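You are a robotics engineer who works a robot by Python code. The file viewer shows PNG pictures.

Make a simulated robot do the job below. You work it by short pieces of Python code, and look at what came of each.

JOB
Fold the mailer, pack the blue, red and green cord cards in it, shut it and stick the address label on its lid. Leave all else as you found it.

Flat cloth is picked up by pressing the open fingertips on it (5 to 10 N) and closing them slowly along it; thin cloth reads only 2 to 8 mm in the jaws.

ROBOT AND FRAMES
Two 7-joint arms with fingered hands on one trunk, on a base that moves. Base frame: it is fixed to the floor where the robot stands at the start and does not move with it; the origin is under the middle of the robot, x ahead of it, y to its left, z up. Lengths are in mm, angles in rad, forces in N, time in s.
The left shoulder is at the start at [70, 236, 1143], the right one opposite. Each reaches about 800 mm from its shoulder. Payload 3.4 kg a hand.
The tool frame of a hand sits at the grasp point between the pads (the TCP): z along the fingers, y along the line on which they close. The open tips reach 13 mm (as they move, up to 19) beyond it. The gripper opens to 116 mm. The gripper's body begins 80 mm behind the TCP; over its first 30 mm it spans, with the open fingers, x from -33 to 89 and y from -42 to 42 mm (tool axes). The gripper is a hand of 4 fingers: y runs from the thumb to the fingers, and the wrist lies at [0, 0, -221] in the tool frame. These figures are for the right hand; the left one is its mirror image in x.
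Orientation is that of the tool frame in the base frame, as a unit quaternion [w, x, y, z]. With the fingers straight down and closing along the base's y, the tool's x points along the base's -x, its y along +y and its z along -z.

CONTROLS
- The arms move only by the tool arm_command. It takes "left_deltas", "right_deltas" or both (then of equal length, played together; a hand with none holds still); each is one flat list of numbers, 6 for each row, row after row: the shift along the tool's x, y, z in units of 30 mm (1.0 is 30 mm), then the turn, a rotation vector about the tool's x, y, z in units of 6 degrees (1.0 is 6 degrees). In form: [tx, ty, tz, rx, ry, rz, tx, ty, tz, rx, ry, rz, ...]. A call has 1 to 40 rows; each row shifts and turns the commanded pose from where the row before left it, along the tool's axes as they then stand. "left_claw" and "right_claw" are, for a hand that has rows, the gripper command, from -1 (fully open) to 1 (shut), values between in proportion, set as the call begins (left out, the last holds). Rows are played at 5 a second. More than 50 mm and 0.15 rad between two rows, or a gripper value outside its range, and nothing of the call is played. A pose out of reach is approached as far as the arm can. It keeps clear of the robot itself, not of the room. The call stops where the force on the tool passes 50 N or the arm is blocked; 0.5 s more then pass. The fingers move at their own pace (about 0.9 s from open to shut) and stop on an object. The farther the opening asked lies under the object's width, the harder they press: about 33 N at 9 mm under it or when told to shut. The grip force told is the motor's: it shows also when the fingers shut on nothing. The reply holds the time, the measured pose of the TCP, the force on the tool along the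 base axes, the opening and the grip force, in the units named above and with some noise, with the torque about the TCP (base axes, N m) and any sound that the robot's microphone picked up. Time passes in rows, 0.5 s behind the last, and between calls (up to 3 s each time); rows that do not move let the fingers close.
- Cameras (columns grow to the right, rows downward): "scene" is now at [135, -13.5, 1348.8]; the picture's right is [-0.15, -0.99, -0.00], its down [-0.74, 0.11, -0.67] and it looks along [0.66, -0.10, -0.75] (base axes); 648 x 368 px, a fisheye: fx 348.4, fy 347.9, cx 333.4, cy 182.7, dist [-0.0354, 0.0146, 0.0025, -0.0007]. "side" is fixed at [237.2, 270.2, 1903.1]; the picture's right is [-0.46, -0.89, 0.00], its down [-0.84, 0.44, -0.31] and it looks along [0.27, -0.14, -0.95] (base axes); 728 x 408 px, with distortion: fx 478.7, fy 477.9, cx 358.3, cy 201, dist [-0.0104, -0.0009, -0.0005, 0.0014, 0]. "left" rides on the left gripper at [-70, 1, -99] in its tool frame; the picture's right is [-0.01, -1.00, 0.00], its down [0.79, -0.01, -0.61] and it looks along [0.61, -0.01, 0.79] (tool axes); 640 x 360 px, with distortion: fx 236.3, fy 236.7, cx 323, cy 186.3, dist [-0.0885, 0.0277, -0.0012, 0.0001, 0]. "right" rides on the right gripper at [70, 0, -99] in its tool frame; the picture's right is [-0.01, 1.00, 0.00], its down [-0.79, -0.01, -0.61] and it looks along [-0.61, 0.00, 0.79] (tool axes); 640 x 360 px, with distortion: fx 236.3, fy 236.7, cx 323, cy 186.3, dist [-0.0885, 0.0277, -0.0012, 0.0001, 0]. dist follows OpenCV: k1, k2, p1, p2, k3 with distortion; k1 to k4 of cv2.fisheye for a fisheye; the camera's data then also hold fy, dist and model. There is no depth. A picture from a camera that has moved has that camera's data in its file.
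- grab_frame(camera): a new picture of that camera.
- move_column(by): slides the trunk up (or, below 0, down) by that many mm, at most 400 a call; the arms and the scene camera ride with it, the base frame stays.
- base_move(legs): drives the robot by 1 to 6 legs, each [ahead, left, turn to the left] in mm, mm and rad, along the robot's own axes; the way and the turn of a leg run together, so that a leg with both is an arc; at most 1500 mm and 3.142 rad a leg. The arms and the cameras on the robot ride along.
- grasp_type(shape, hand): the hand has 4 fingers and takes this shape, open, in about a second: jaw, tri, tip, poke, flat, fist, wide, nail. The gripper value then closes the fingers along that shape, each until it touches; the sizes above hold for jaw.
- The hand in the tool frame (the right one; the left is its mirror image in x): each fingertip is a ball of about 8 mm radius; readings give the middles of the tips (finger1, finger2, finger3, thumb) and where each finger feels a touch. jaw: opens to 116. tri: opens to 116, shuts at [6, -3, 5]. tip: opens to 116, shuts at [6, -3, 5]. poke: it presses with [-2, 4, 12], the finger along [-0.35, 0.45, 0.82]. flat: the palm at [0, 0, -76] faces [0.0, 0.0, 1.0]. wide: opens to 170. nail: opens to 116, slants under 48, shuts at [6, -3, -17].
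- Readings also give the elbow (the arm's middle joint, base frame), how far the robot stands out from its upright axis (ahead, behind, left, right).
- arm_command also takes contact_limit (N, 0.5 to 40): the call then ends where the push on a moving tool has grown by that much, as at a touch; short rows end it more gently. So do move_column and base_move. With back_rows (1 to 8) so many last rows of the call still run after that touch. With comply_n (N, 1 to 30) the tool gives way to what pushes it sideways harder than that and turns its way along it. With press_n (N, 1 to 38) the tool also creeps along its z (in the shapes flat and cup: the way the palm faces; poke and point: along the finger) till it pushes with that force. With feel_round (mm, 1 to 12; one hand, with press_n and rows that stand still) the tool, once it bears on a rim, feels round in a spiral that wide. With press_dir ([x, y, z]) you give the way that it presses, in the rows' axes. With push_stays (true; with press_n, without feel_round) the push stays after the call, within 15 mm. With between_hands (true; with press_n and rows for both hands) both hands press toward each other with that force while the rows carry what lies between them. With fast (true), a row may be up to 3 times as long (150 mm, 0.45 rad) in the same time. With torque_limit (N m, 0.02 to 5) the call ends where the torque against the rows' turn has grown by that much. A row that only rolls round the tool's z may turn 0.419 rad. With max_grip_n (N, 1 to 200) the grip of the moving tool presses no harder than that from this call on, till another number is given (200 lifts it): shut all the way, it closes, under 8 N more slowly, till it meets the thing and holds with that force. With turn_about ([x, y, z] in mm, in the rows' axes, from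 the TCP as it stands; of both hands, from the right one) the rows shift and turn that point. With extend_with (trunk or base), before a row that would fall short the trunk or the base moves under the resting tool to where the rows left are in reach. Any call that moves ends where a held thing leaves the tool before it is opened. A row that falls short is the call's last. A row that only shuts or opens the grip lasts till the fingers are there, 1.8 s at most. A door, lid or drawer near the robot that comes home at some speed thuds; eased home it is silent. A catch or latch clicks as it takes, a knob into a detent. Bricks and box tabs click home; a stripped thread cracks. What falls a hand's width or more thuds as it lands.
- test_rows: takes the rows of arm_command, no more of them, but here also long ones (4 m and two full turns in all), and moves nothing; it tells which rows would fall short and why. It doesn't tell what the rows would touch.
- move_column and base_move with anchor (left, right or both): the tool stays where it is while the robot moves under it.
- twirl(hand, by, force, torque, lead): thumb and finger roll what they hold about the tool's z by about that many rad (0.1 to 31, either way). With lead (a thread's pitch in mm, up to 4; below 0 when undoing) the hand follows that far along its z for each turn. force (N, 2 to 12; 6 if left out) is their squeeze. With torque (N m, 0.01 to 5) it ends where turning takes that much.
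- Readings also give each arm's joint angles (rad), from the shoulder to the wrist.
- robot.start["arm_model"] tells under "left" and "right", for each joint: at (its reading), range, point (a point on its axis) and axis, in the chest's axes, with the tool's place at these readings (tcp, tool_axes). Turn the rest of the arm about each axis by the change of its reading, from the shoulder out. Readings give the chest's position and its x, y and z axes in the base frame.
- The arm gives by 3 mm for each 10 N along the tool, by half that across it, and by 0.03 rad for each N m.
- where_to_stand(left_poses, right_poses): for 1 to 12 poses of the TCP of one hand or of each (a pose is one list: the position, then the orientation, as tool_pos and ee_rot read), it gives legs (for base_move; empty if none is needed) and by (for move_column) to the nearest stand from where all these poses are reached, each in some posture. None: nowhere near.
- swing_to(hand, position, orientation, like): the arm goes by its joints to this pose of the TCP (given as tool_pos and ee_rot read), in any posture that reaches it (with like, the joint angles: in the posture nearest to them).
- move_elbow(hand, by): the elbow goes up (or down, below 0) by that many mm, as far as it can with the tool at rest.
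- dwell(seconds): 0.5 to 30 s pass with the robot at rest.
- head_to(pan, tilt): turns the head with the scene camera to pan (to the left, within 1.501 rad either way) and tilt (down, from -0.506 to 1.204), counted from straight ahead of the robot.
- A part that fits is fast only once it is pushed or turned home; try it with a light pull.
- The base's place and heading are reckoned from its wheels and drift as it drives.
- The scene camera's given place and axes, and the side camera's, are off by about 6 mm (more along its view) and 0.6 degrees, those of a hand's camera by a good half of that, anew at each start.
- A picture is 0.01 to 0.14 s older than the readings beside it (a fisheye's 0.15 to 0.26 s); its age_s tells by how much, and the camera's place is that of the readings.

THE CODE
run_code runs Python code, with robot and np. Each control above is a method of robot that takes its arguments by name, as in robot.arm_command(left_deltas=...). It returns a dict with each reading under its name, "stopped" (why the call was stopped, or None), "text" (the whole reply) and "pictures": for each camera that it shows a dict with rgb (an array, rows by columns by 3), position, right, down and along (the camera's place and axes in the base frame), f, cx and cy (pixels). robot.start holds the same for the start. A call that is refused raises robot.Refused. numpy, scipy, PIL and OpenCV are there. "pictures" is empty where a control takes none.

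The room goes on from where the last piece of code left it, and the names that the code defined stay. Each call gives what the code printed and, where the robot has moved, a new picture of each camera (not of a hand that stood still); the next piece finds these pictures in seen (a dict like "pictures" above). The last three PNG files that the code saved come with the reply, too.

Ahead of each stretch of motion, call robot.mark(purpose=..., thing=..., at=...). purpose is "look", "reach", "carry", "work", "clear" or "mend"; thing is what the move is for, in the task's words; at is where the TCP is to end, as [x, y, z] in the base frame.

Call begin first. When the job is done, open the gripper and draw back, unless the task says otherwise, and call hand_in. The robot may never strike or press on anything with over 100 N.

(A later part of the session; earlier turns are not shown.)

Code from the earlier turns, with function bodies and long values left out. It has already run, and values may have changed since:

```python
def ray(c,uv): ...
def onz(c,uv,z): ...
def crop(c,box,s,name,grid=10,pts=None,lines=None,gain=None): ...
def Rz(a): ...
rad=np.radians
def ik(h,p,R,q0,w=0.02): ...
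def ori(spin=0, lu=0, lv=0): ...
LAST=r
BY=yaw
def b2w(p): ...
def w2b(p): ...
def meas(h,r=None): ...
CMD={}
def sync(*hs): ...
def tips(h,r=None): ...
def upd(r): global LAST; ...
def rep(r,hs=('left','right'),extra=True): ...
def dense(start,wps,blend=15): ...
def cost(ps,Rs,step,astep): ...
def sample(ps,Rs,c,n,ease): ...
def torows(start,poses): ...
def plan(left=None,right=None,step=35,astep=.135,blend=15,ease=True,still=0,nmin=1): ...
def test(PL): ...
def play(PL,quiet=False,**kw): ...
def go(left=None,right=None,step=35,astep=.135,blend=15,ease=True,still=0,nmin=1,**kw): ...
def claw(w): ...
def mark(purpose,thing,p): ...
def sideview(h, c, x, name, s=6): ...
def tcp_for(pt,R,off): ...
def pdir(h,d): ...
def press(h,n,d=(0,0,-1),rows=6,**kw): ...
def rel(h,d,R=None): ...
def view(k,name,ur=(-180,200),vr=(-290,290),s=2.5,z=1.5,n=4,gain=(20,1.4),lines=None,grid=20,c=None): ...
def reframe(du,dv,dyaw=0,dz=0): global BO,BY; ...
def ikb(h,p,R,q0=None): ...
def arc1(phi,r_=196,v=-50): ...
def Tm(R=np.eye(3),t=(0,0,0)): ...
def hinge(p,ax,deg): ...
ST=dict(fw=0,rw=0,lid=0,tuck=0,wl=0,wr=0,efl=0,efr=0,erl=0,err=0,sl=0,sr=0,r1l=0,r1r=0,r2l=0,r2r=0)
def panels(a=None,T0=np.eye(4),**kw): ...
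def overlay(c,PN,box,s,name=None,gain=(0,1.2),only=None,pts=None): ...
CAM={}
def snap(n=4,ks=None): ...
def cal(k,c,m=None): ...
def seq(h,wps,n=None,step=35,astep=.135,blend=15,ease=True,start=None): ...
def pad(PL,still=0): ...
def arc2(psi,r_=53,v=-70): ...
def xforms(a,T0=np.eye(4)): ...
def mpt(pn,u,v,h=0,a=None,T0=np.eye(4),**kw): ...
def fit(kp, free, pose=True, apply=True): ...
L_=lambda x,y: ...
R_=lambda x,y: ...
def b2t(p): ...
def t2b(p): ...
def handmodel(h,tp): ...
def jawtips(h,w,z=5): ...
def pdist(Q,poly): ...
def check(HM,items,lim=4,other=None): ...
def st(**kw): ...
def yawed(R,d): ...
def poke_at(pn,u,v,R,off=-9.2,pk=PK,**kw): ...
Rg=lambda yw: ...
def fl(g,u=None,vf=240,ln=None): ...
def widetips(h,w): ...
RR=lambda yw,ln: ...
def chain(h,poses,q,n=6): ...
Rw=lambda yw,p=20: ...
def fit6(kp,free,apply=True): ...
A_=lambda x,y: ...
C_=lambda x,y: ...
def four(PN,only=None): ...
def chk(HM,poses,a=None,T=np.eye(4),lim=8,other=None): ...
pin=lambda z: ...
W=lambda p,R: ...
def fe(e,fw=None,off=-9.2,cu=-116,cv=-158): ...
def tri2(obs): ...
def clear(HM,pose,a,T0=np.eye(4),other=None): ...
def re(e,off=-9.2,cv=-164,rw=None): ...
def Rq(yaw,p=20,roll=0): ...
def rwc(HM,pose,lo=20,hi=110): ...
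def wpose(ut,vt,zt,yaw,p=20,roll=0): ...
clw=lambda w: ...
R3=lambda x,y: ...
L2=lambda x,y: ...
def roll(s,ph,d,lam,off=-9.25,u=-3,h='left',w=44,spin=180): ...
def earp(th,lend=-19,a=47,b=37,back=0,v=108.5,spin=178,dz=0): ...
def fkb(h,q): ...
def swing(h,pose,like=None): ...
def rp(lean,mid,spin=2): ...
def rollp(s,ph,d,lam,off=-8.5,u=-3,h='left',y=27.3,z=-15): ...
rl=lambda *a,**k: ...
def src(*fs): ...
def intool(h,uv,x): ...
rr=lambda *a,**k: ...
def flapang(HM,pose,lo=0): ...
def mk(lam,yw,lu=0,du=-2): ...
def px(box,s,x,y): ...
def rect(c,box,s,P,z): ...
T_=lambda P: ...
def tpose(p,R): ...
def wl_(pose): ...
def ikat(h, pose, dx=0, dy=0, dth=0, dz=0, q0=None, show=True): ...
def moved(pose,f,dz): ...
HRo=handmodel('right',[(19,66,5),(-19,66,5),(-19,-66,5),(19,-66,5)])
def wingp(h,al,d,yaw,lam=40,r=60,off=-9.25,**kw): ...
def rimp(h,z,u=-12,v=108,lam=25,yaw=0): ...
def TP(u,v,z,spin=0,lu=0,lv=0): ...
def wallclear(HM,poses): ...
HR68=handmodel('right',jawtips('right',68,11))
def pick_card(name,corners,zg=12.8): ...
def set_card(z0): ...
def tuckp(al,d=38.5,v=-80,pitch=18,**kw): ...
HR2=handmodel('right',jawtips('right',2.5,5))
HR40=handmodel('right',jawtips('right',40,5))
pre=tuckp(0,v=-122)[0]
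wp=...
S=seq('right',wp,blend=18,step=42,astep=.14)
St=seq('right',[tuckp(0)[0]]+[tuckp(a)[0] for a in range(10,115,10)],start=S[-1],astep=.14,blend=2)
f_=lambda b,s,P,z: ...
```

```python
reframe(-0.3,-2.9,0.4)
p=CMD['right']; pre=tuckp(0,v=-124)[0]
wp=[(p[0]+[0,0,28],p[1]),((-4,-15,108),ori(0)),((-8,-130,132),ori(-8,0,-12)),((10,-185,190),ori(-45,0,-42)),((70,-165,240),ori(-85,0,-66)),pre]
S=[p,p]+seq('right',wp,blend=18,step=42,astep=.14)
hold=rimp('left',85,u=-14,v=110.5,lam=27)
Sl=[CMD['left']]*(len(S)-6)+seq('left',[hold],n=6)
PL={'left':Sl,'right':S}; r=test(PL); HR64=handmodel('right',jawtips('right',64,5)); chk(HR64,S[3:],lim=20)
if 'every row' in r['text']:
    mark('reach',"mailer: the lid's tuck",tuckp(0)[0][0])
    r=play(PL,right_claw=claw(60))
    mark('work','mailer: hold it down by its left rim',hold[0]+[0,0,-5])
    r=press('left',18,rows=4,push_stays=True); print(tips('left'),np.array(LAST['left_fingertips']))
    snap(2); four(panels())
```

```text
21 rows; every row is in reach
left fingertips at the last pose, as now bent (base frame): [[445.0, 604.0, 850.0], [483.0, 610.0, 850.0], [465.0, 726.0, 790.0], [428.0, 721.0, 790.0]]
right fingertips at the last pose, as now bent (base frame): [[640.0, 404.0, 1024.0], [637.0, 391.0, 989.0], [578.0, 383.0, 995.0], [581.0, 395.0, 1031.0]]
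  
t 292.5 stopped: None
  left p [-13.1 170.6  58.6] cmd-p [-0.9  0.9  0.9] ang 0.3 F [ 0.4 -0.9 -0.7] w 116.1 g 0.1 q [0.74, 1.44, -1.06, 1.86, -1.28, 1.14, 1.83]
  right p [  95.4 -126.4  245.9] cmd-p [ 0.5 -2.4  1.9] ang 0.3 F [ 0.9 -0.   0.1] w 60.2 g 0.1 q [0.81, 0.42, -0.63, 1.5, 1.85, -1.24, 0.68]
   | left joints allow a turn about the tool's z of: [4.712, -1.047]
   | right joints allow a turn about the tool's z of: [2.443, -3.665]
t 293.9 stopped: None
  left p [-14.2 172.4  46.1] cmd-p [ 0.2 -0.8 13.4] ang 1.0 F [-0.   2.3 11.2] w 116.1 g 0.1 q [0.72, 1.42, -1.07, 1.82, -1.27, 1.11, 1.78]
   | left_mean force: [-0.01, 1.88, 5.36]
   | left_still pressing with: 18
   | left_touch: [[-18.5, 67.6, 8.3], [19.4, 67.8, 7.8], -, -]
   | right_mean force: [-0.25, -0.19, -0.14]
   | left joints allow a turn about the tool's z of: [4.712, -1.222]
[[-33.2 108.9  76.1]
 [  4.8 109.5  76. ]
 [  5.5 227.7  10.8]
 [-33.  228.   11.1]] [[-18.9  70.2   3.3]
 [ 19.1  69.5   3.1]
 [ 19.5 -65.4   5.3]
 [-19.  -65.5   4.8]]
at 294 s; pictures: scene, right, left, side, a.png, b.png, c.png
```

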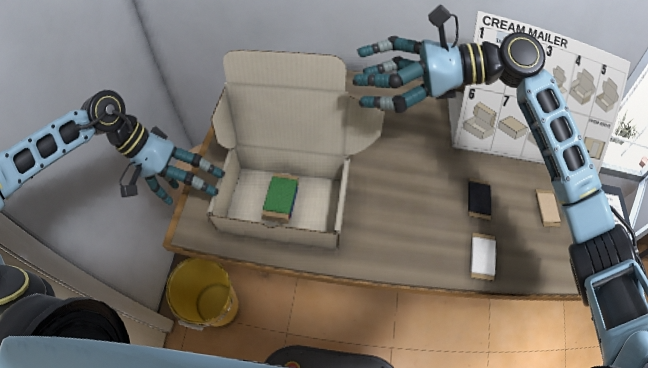

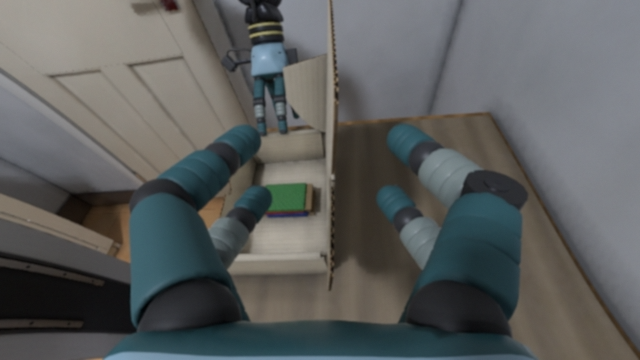

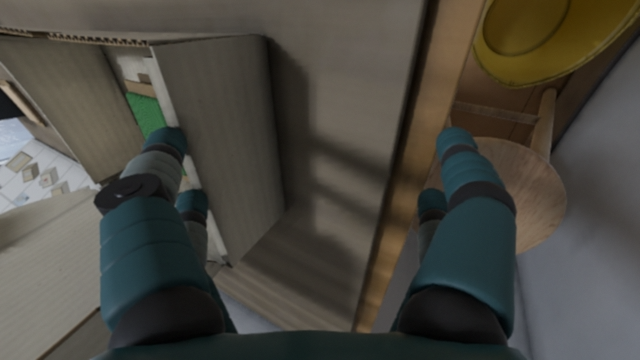

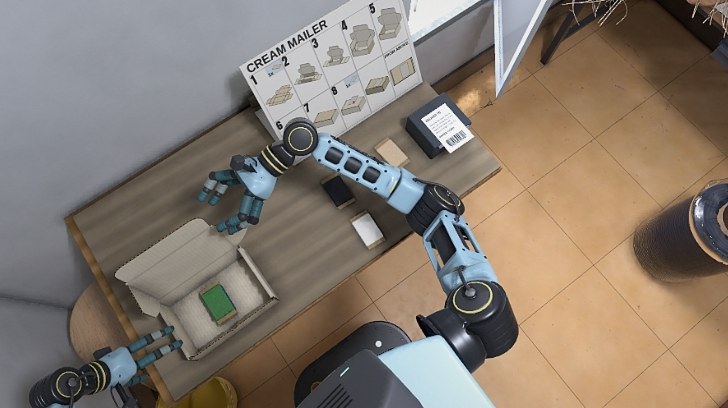

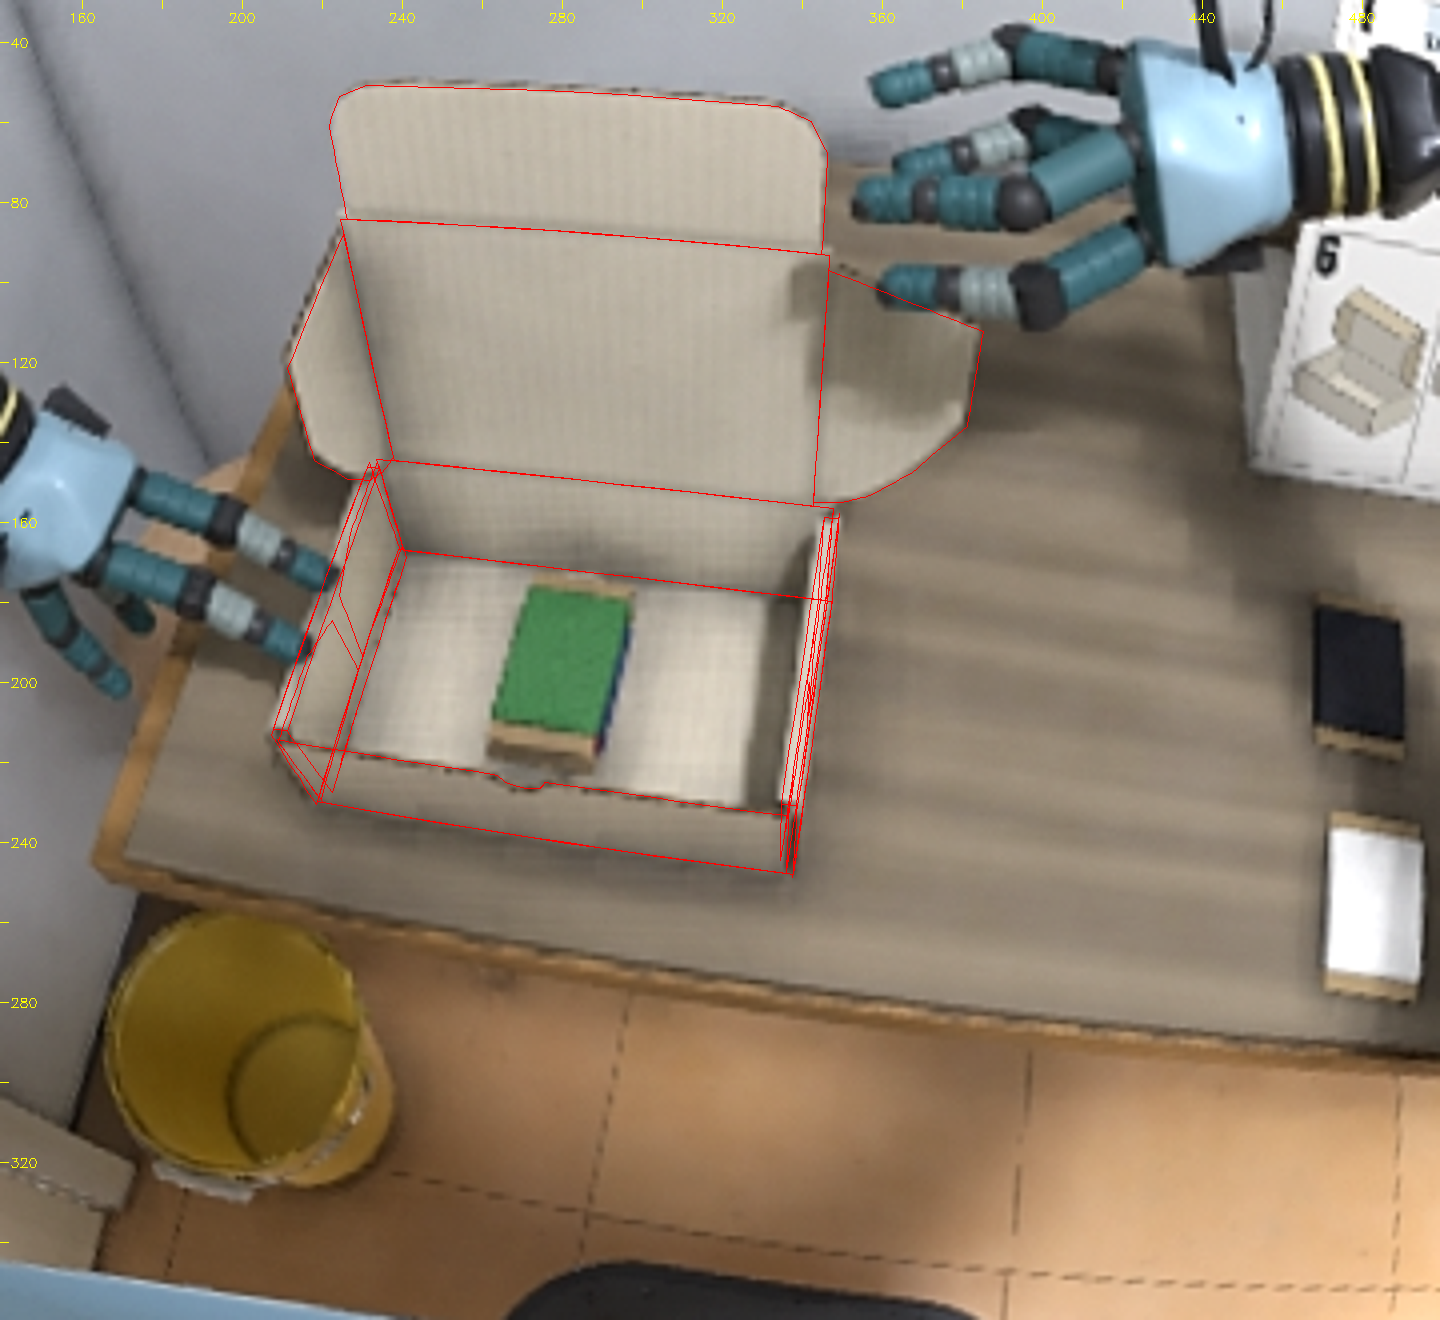

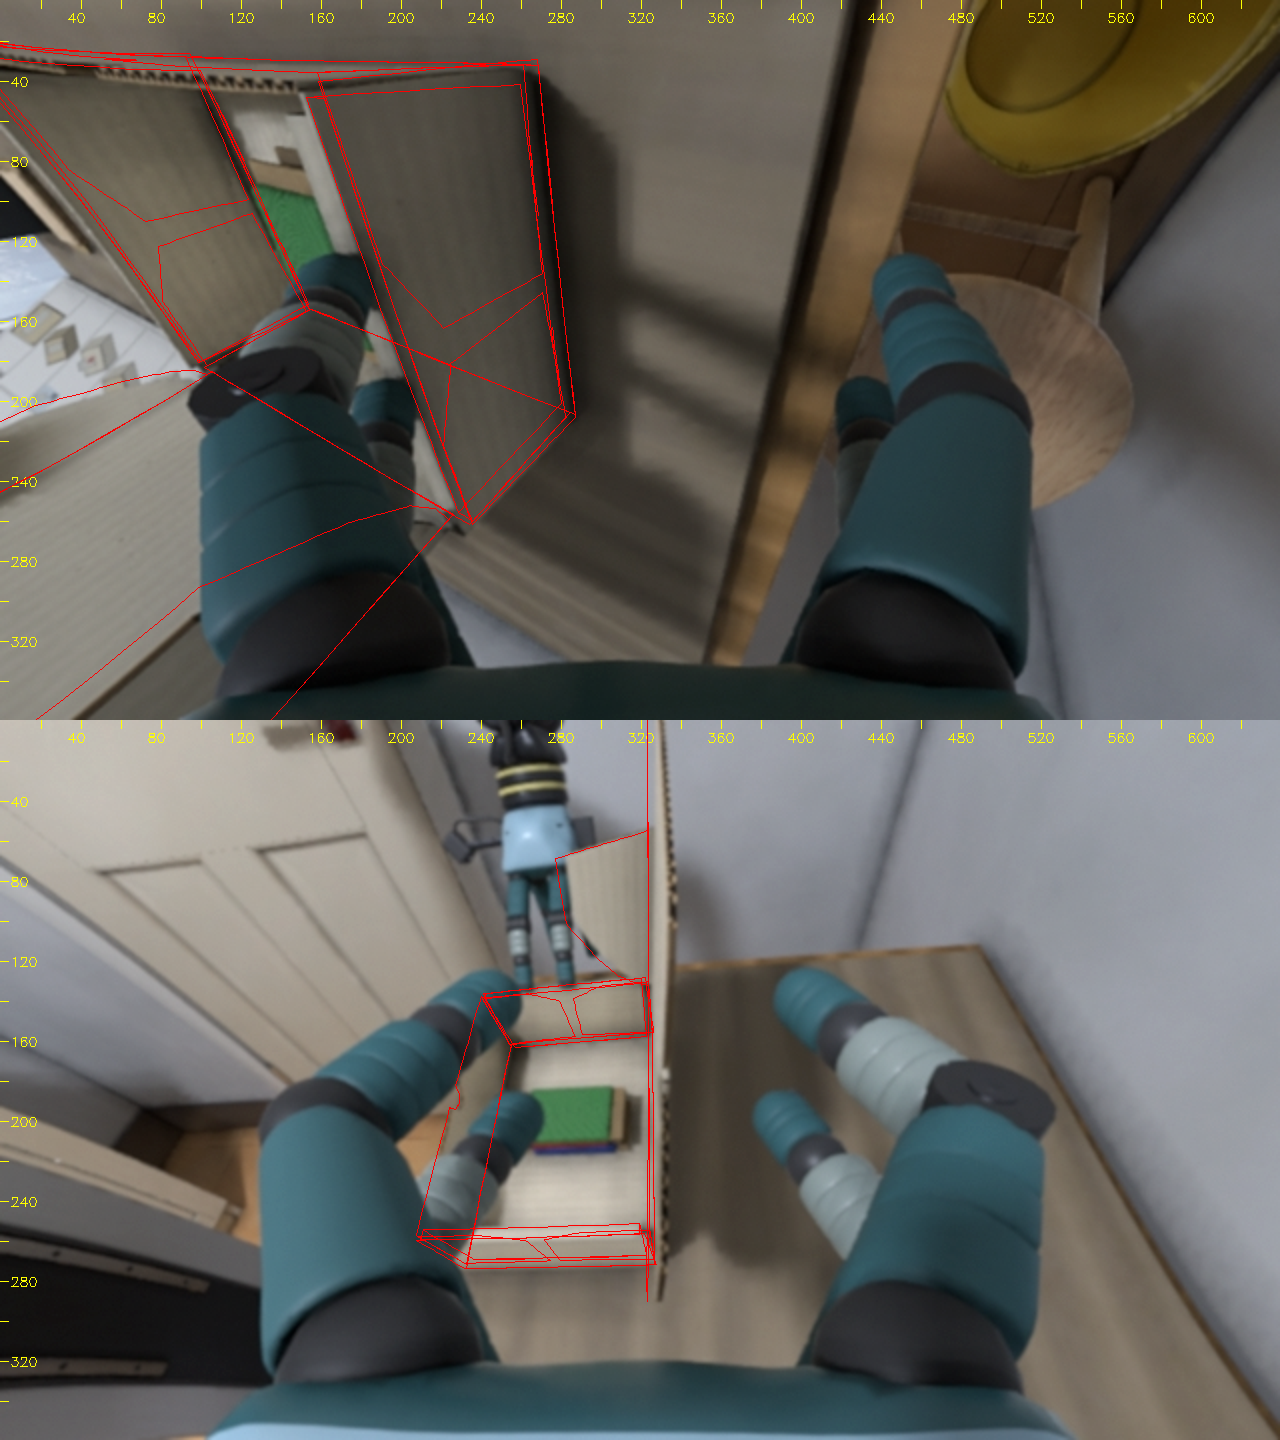

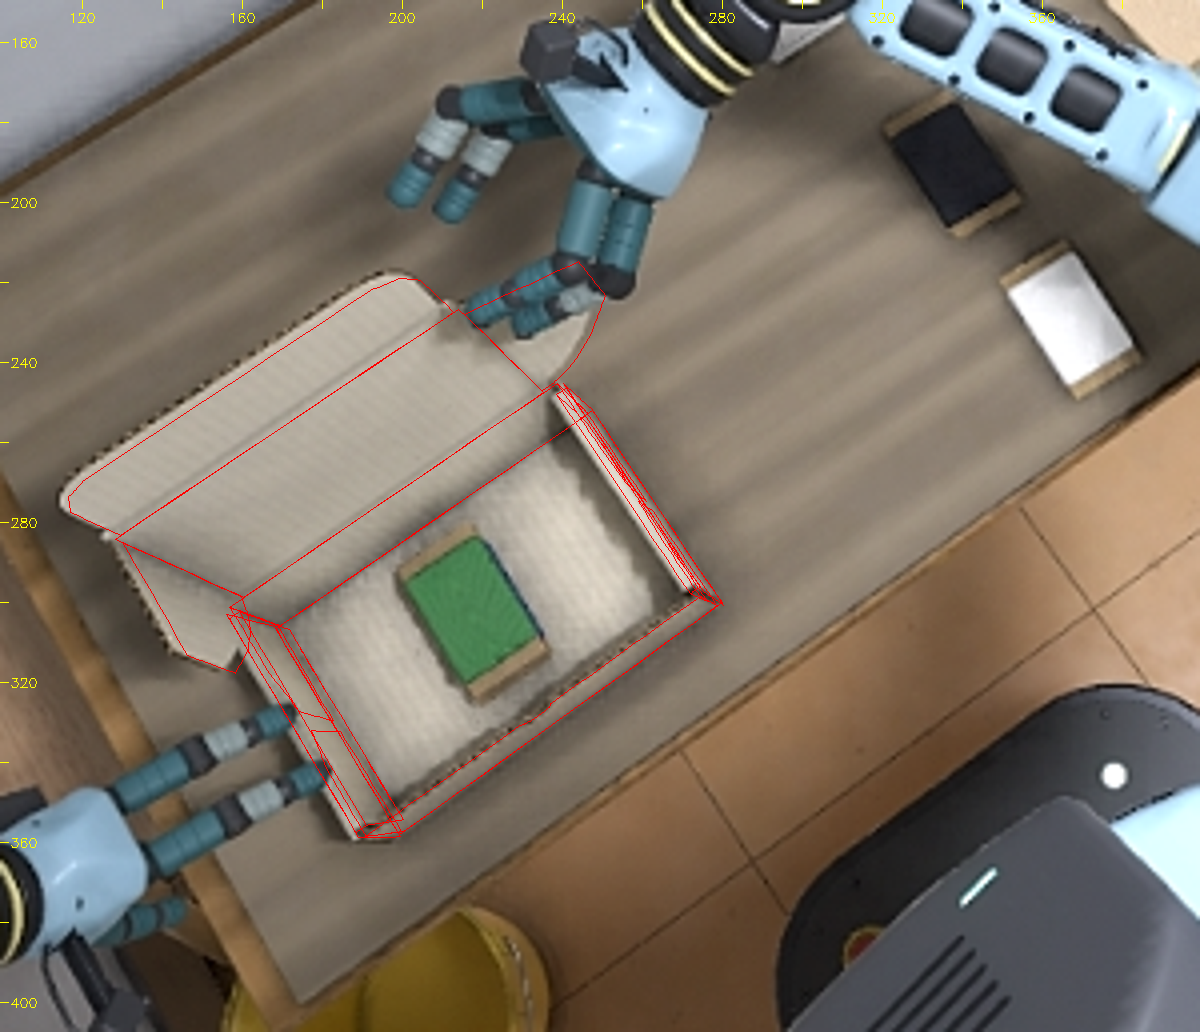

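```python
crop(CAM['right'],(190,0,390,300),4,'a.png',gain=(10,1.4))
kp=[R_(666,1074)+('lid',279.5,-98.5),R_(660,1300)+('wr',201,-160),R_(566,852)+('wl',252,160),A_(287,368)+('wl',252,160),A_(984,331)+('wr',252,-160),A_(339,213)+('lid',279.5,98.5),A_(793,876)+('base',-71.5,-110.5),
C_(170,653)+('wl',252,160),C_(101,537)+('lid',279.5,98.5),C_(447,301)+('lid',279.5,-98.5),L_(300,92)+('sl',-73,180),L_(572,416)+('base',71.5,110.5)]
x=fit(kp,['wl','lid','rw','wr'],apply=False)
c=CAM['right']
for uv in [(333,177),(336.5,100),(333,30),(330,290)]:
    o=w2b(c['position']); d=np.ravel(ray(c,uv))@Rz(BY); print(uv,[np.round(o+d*(v-o[1])/d[1],1).tolist() for v in (-96,-160)])
print(mpt('tuck',279.5,-96),mpt('tuck',343,-77),meas('right')[0],CMD['right'][0])
```

```text
pose [ 2.2 -0.4  0.5] {'wl': 79.7, 'lid': 4.9, 'rw': 80.4, 'wr': 4.6} res [0.4 0.3 1.6 2.2 1.3 0.8 1.7 0.4 1.8 0.8 3.8 1.2]
(333, 177) [[98.0, -96.0, 205.1], [103.4, -160.0, 290.6]]
(336.5, 100) [[105.2, -96.0, 270.1], [106.2, -160.0, 315.5]]
(333, 30) [[106.3, -96.0, 303.4], [106.6, -160.0, 328.2]]
(330, 290) [[56.7, -96.0, -213.7], [87.7, -160.0, 130.4]]
[ 91.4 -96.  208. ] [ 98.6 -77.  271.1] [  96.6 -126.5  246.6] [  96.  -128.8  247.8]
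at 294 s; pictures: a.png
```

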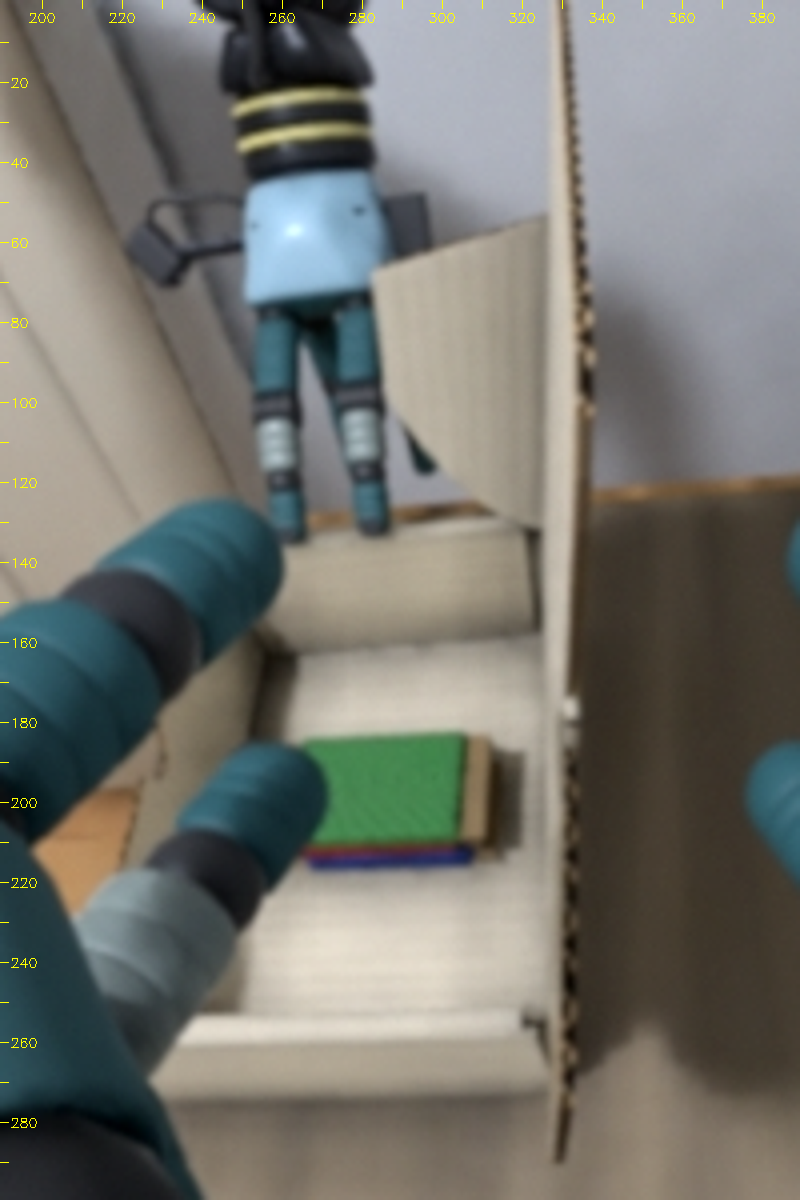

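```python
reframe(1.5,0,0.2); ST.update(rw=81,lid=3.4,wl=83,wr=3)
print(mpt('tuck',279.5,-96),mpt('tuck',343,-77))
g,a=tuckp(0,d=38,v=-79); off=CMD['right'][0]-meas('right')[0]; print(off)
S=seq('right',[g],n=4)
AL=list(range(10,111,10)); St=seq('right',[tuckp(al,d=38,v=-79,lid=3.4+2.5*min(1,al/50))[0] for al in AL],start=g,astep=.13,blend=2)
St+=seq('right',[tuckp(96,d=38,v=-79,lid=5.5)[0]],start=St[-1],n=3,ease=False)
r=test({'right':S+St})
if 'every row' in r['text']:
    mark('reach',"mailer: the lid's tuck",g[0])
    r=play({'right':S},right_claw=claw(30))
    r=play({'right':[CMD['right']]},right_claw=1,max_grip_n=20); print(tips('right'),np.array(LAST['right_fingertips']))
    if LAST['right_width']<6 and sum(t is not None and t!='-' for t in LAST['right_touch'])>=3:
        mark('work',"mailer: crease the lid's tuck",St[-1][0])
        r=play({'right':St}); rep(r,('left',),False); print(tips('right'),tips('left'))
    snap(2); four(panels(tuck=96,lid=5.5))
```

```text
[ 95.9 -96.  207.5] [102.1 -77.  270.7]
[-0.7 -2.3  1.2]
24 rows; every row is in reach
right fingertips at the last pose, as now bent (base frame): [[541.0, 434.0, 1007.0], [578.0, 428.0, 1008.0], [581.0, 428.0, 932.0], [544.0, 434.0, 931.0]]
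t 296.2 stopped: None
  right p [100.5 -83.4 245.5] cmd-p [-0.8 -0.4  1.3] ang 0.3 F [0.3 0.2 0.1] w 29.5 g 0.0 q [0.86, 0.31, -0.68, 1.43, 1.78, -1.18, 0.68]
   | left_still pressing with: 18
   | left_touch: [[-18.8, 62.6, 7.9], [18.6, 63.9, 10.8], -, -]
   | right joints allow a turn about the tool's z of: [2.793, -3.665]
t 298.0 stopped: None
  right p [ 99.9 -81.  244.7] cmd-p [-0.2 -2.8  2.1] ang 0.3 F [-0.9  1.2  0.1] w 0.0 g 19.8 q [0.86, 0.31, -0.69, 1.43, 1.78, -1.18, 0.68]
   | left_mean force: [-0.6, -1.06, 19.77]
   | left_still pressing with: 18
   | left_touch: [[-19.0, 64.9, 10.1], [19.0, 64.3, 9.6], -, -]
   | right_mean force: [-0.31, 0.22, -0.01]
   | right_touch: [[20.1, 4.3, 3.4], [-17.8, 2.1, 2.8], [-19.5, 0.6, 4.2], [18.7, 1.2, 2.5]]
   | right joints allow a turn about the tool's z of: [2.793, -3.665]
[[110.5 -72.2 260.9]
 [106.2 -84.  224.9]
 [ 93.9 -82.6 226.4]
 [ 97.5 -72.5 261.5]] [[ 19.1   8.9   3.1]
 [-19.1   8.3   3. ]
 [-18.4  -4.1   4.2]
 [ 18.3  -4.1   3. ]]
t 302.5 stopped: None
  right p [ 52.5 -81.5 206. ] cmd-p [-1.3 -2.2  0.2] ang 0.2 F [-0.9  3.4  2.1] w 0.1 g 20.4 q [0.31, 0.4, -0.61, 1.86, 1.7, -0.63, -1.13]
   | left_still pressing with: 18
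   | left_touch: [[-18.7, 64.3, 10.0], [19.5, 64.6, 10.1], -, -]
   | right_touch: [[19.2, 4.6, 3.8], [-17.8, 3.1, 2.7], [-18.1, -1.5, 3.7], [18.7, 2.5, 2.7]]
   | right joints allow a turn about the tool's z of: [4.887, -1.745]
t 302.5 stopped: None
  left p [-13.4 169.3  47.6] cmd-p [-1.6  3.2 -1.5] ang 1.0 F [-0.4 -1.9 18.1] w 115.7 g 0.1 q [0.71, 1.42, -1.06, 1.8, -1.25, 1.11, 1.77]
[[ 35.6 -72.6 215.2]
 [ 71.8 -84.1 214.4]
 [ 71.5 -83.2 202.8]
 [ 36.3 -72.9 201.8]] [[-32.7 109.3  75.1]
 [  5.  110.   75.2]
 [  6.4 223.9  11.4]
 [-32.1 224.4  11.7]]
at 302 s; pictures: scene, right, side, a.png, b.png, c.png
```

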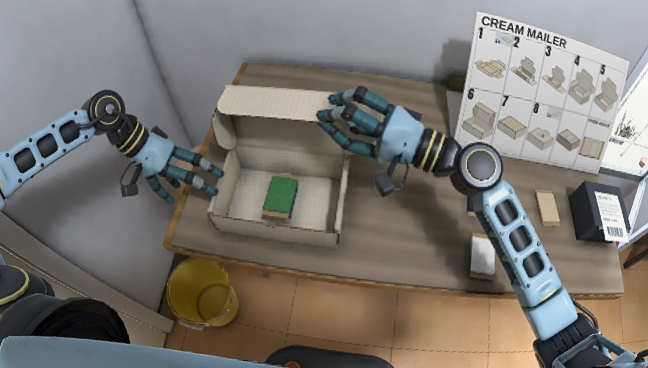

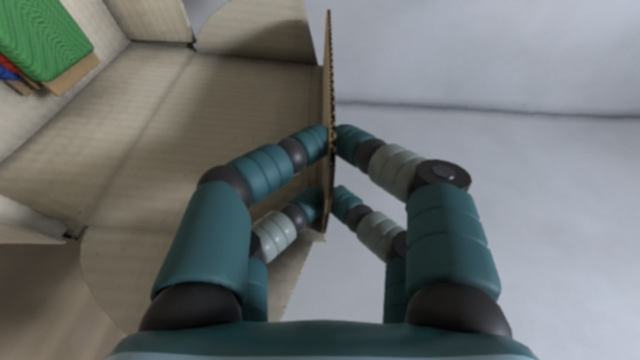

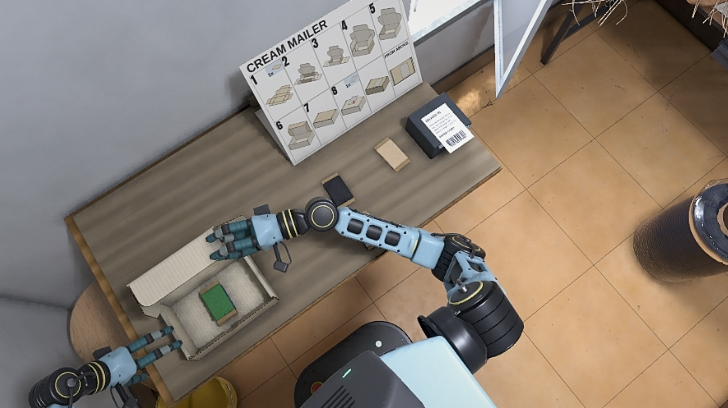

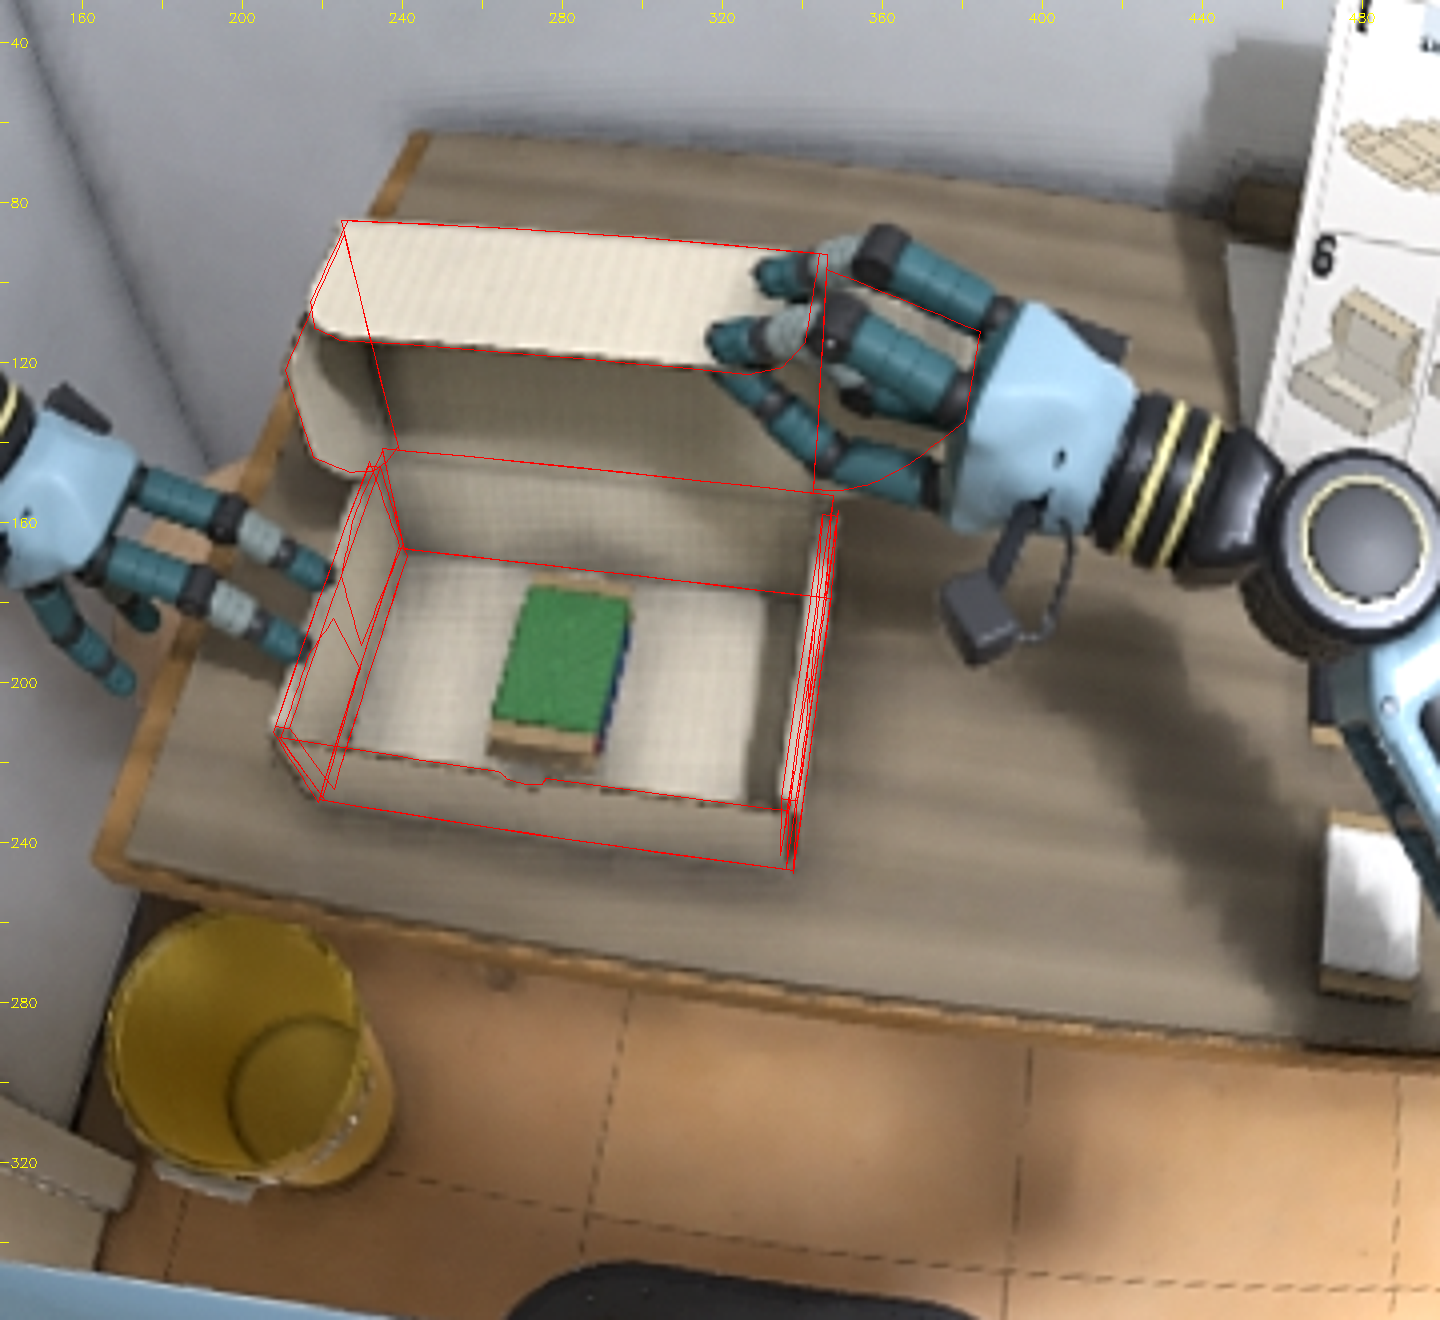

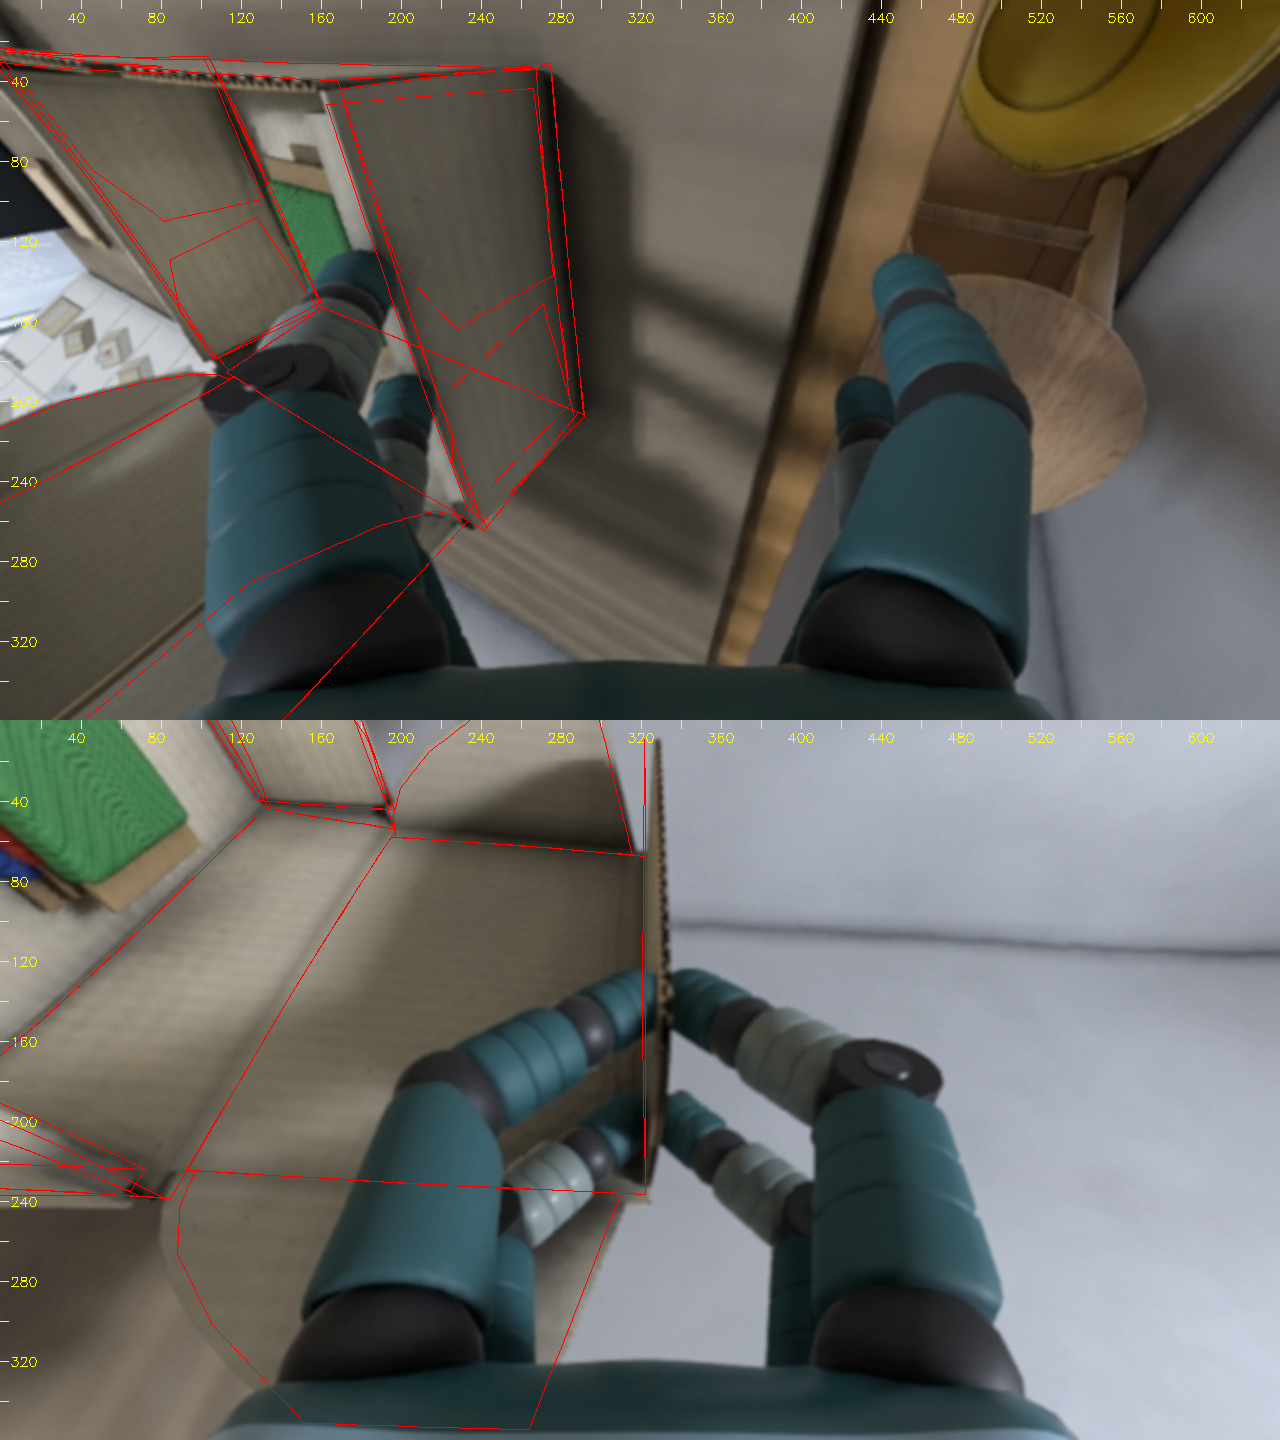

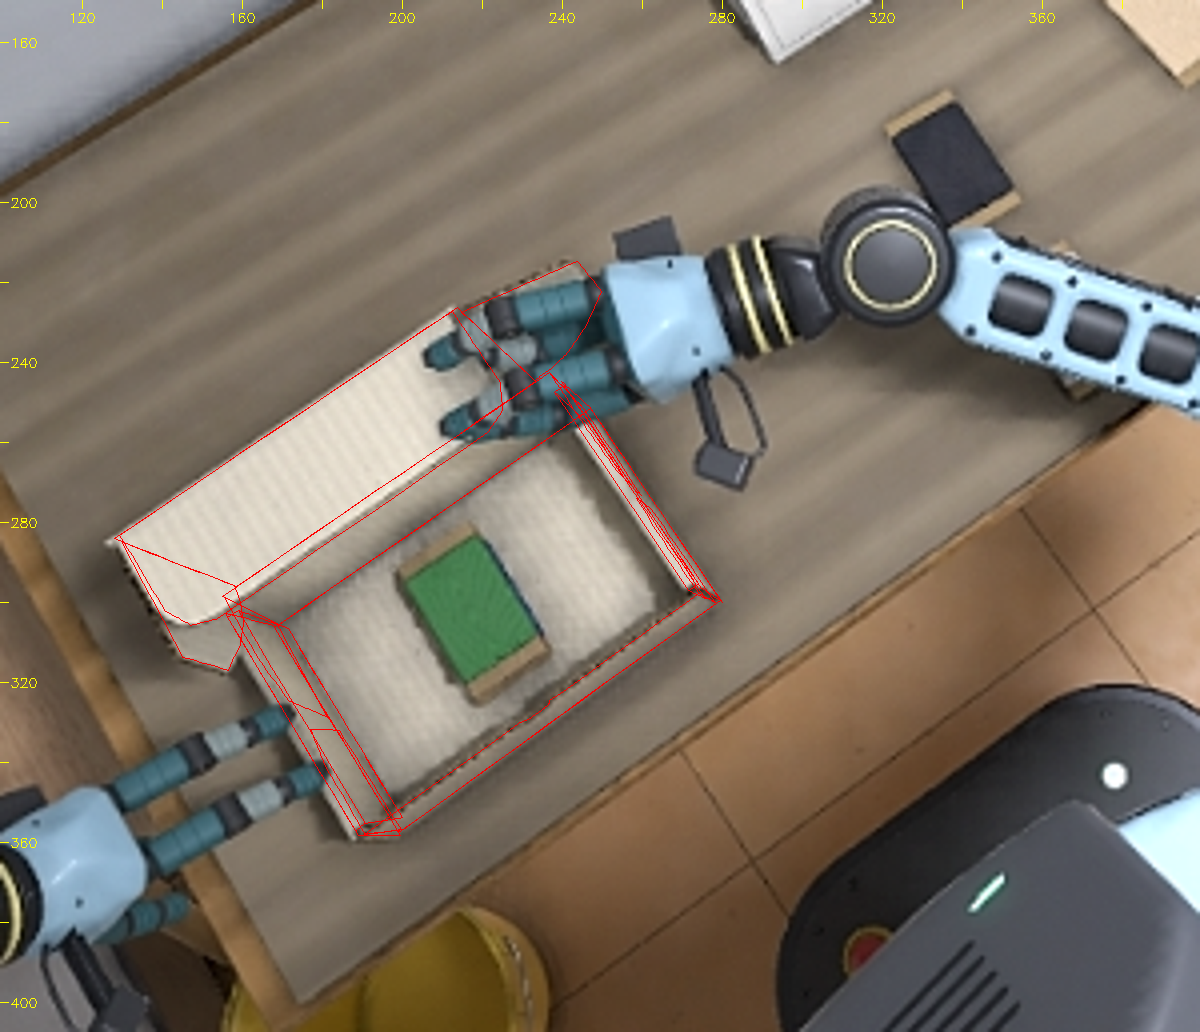

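```python
ST.update(tuck=60,lid=5)
WR=[(0,50,-20),(20,51,-15),(45,51,-7),(70,50,1),(95,48,9,39),(120,46,16,37),(140,46,21,35),(160,48,25,33),(178,50,28,32)]
OL=(handmodel('left',LAST['left_fingertips']),meas('left'))
p,R=CMD['right']; pre=wingp('right',0,80,-20,off=-18)[0]; pre2=wingp('right',0,51,-20,off=-13)[0]
first=[(p+[-1,0,0],R),(p+[-3,0,1],R),(p+[-5,0,2],R),(p+[-7,-2,3],R)]
wp=[(p+[-8,0,3]-62*R[:,2],R),((28,-205,185),yawed(ori(0,0,-70),-8)),((60,-248,120),yawed(ori(0,0,-48),10)),pre,pre2]
S=first+seq('right',wp,start=first[-1],blend=14,step=36,astep=.14); D=seq('right',wp,start=first[-1],blend=14,n=60); chk(HRo,[first[-1]]+D,lim=18)
Sw=seq('right',[wingp('right',*a)[0] for a in WR],start=S[-1],step=19,blend=3)
for a in WR[4:]:
    ps,A,P=wingp('right',*a); chk(HRo,[ps],a=A,lim=14,other=OL)
r=test({'right':S+Sw})
mn=min(min(clear(HRo,p_,ST).values()) for p_ in D[:-6])
if 'every row' in r['text'] and mn>5:
    mark('reach',"mailer: the lid's right wing",S[-1][0])
    r=play({'right':S},right_claw=-1); print(tips('right'))
    snap(2); four(panels())
```

```text
f1t-wr 6@60; f0t-wr 10@60; f1m-wr 10@60; f2t-lid 12@0; f0m-wr 12@60; f2t-wr 14@0; f2m-wr 16@0; f2m-lid 16@0
  f1t-wr 0@0; f1m-wr 13@0
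  f1t-wr 0@0; f1m-wr 13@0
  f1t-wr 0@0; f1m-wr 11@0
  f1t-wr 0@0; f1m-wr 9@0
  f1t-wr 0@0; f1t-lid 2@0; f1m-wr 6@0; f1m-lid 7@0; f3t-sr 10@0; f3t-r1r 12@0; f3t-efr 13@0
28 rows; every row is in reach
right fingertips at the last pose, as now bent (base frame): [[527.0, 433.0, 864.0], [562.0, 417.0, 863.0], [559.0, 408.0, 856.0], [523.0, 422.0, 858.0]]
t 306.3 stopped: None
  right p [ 100.1 -206.8   88.2] cmd-p [-0.2  0.3  1.3] ang 0.1 F [ 0.   0.9 -0.2] w 115.7 g 0.1 q [0.96, 0.38, -0.86, 1.12, 1.56, -1.57, -1.4]
   | left_still pressing with: 18
   | left_touch: [[-19.2, 64.7, 9.6], [19.3, 63.6, 10.2], -, -]
   | right joints allow a turn about the tool's z of: [4.363, -1.571]
[[  63.8 -162.6  126.7]
 [  98.7 -149.3  127.3]
 [ 133.4 -245.1   41. ]
 [  99.4 -259.    41.7]]
at 306 s; pictures: scene, right, side, a.png, b.png, c.png
```

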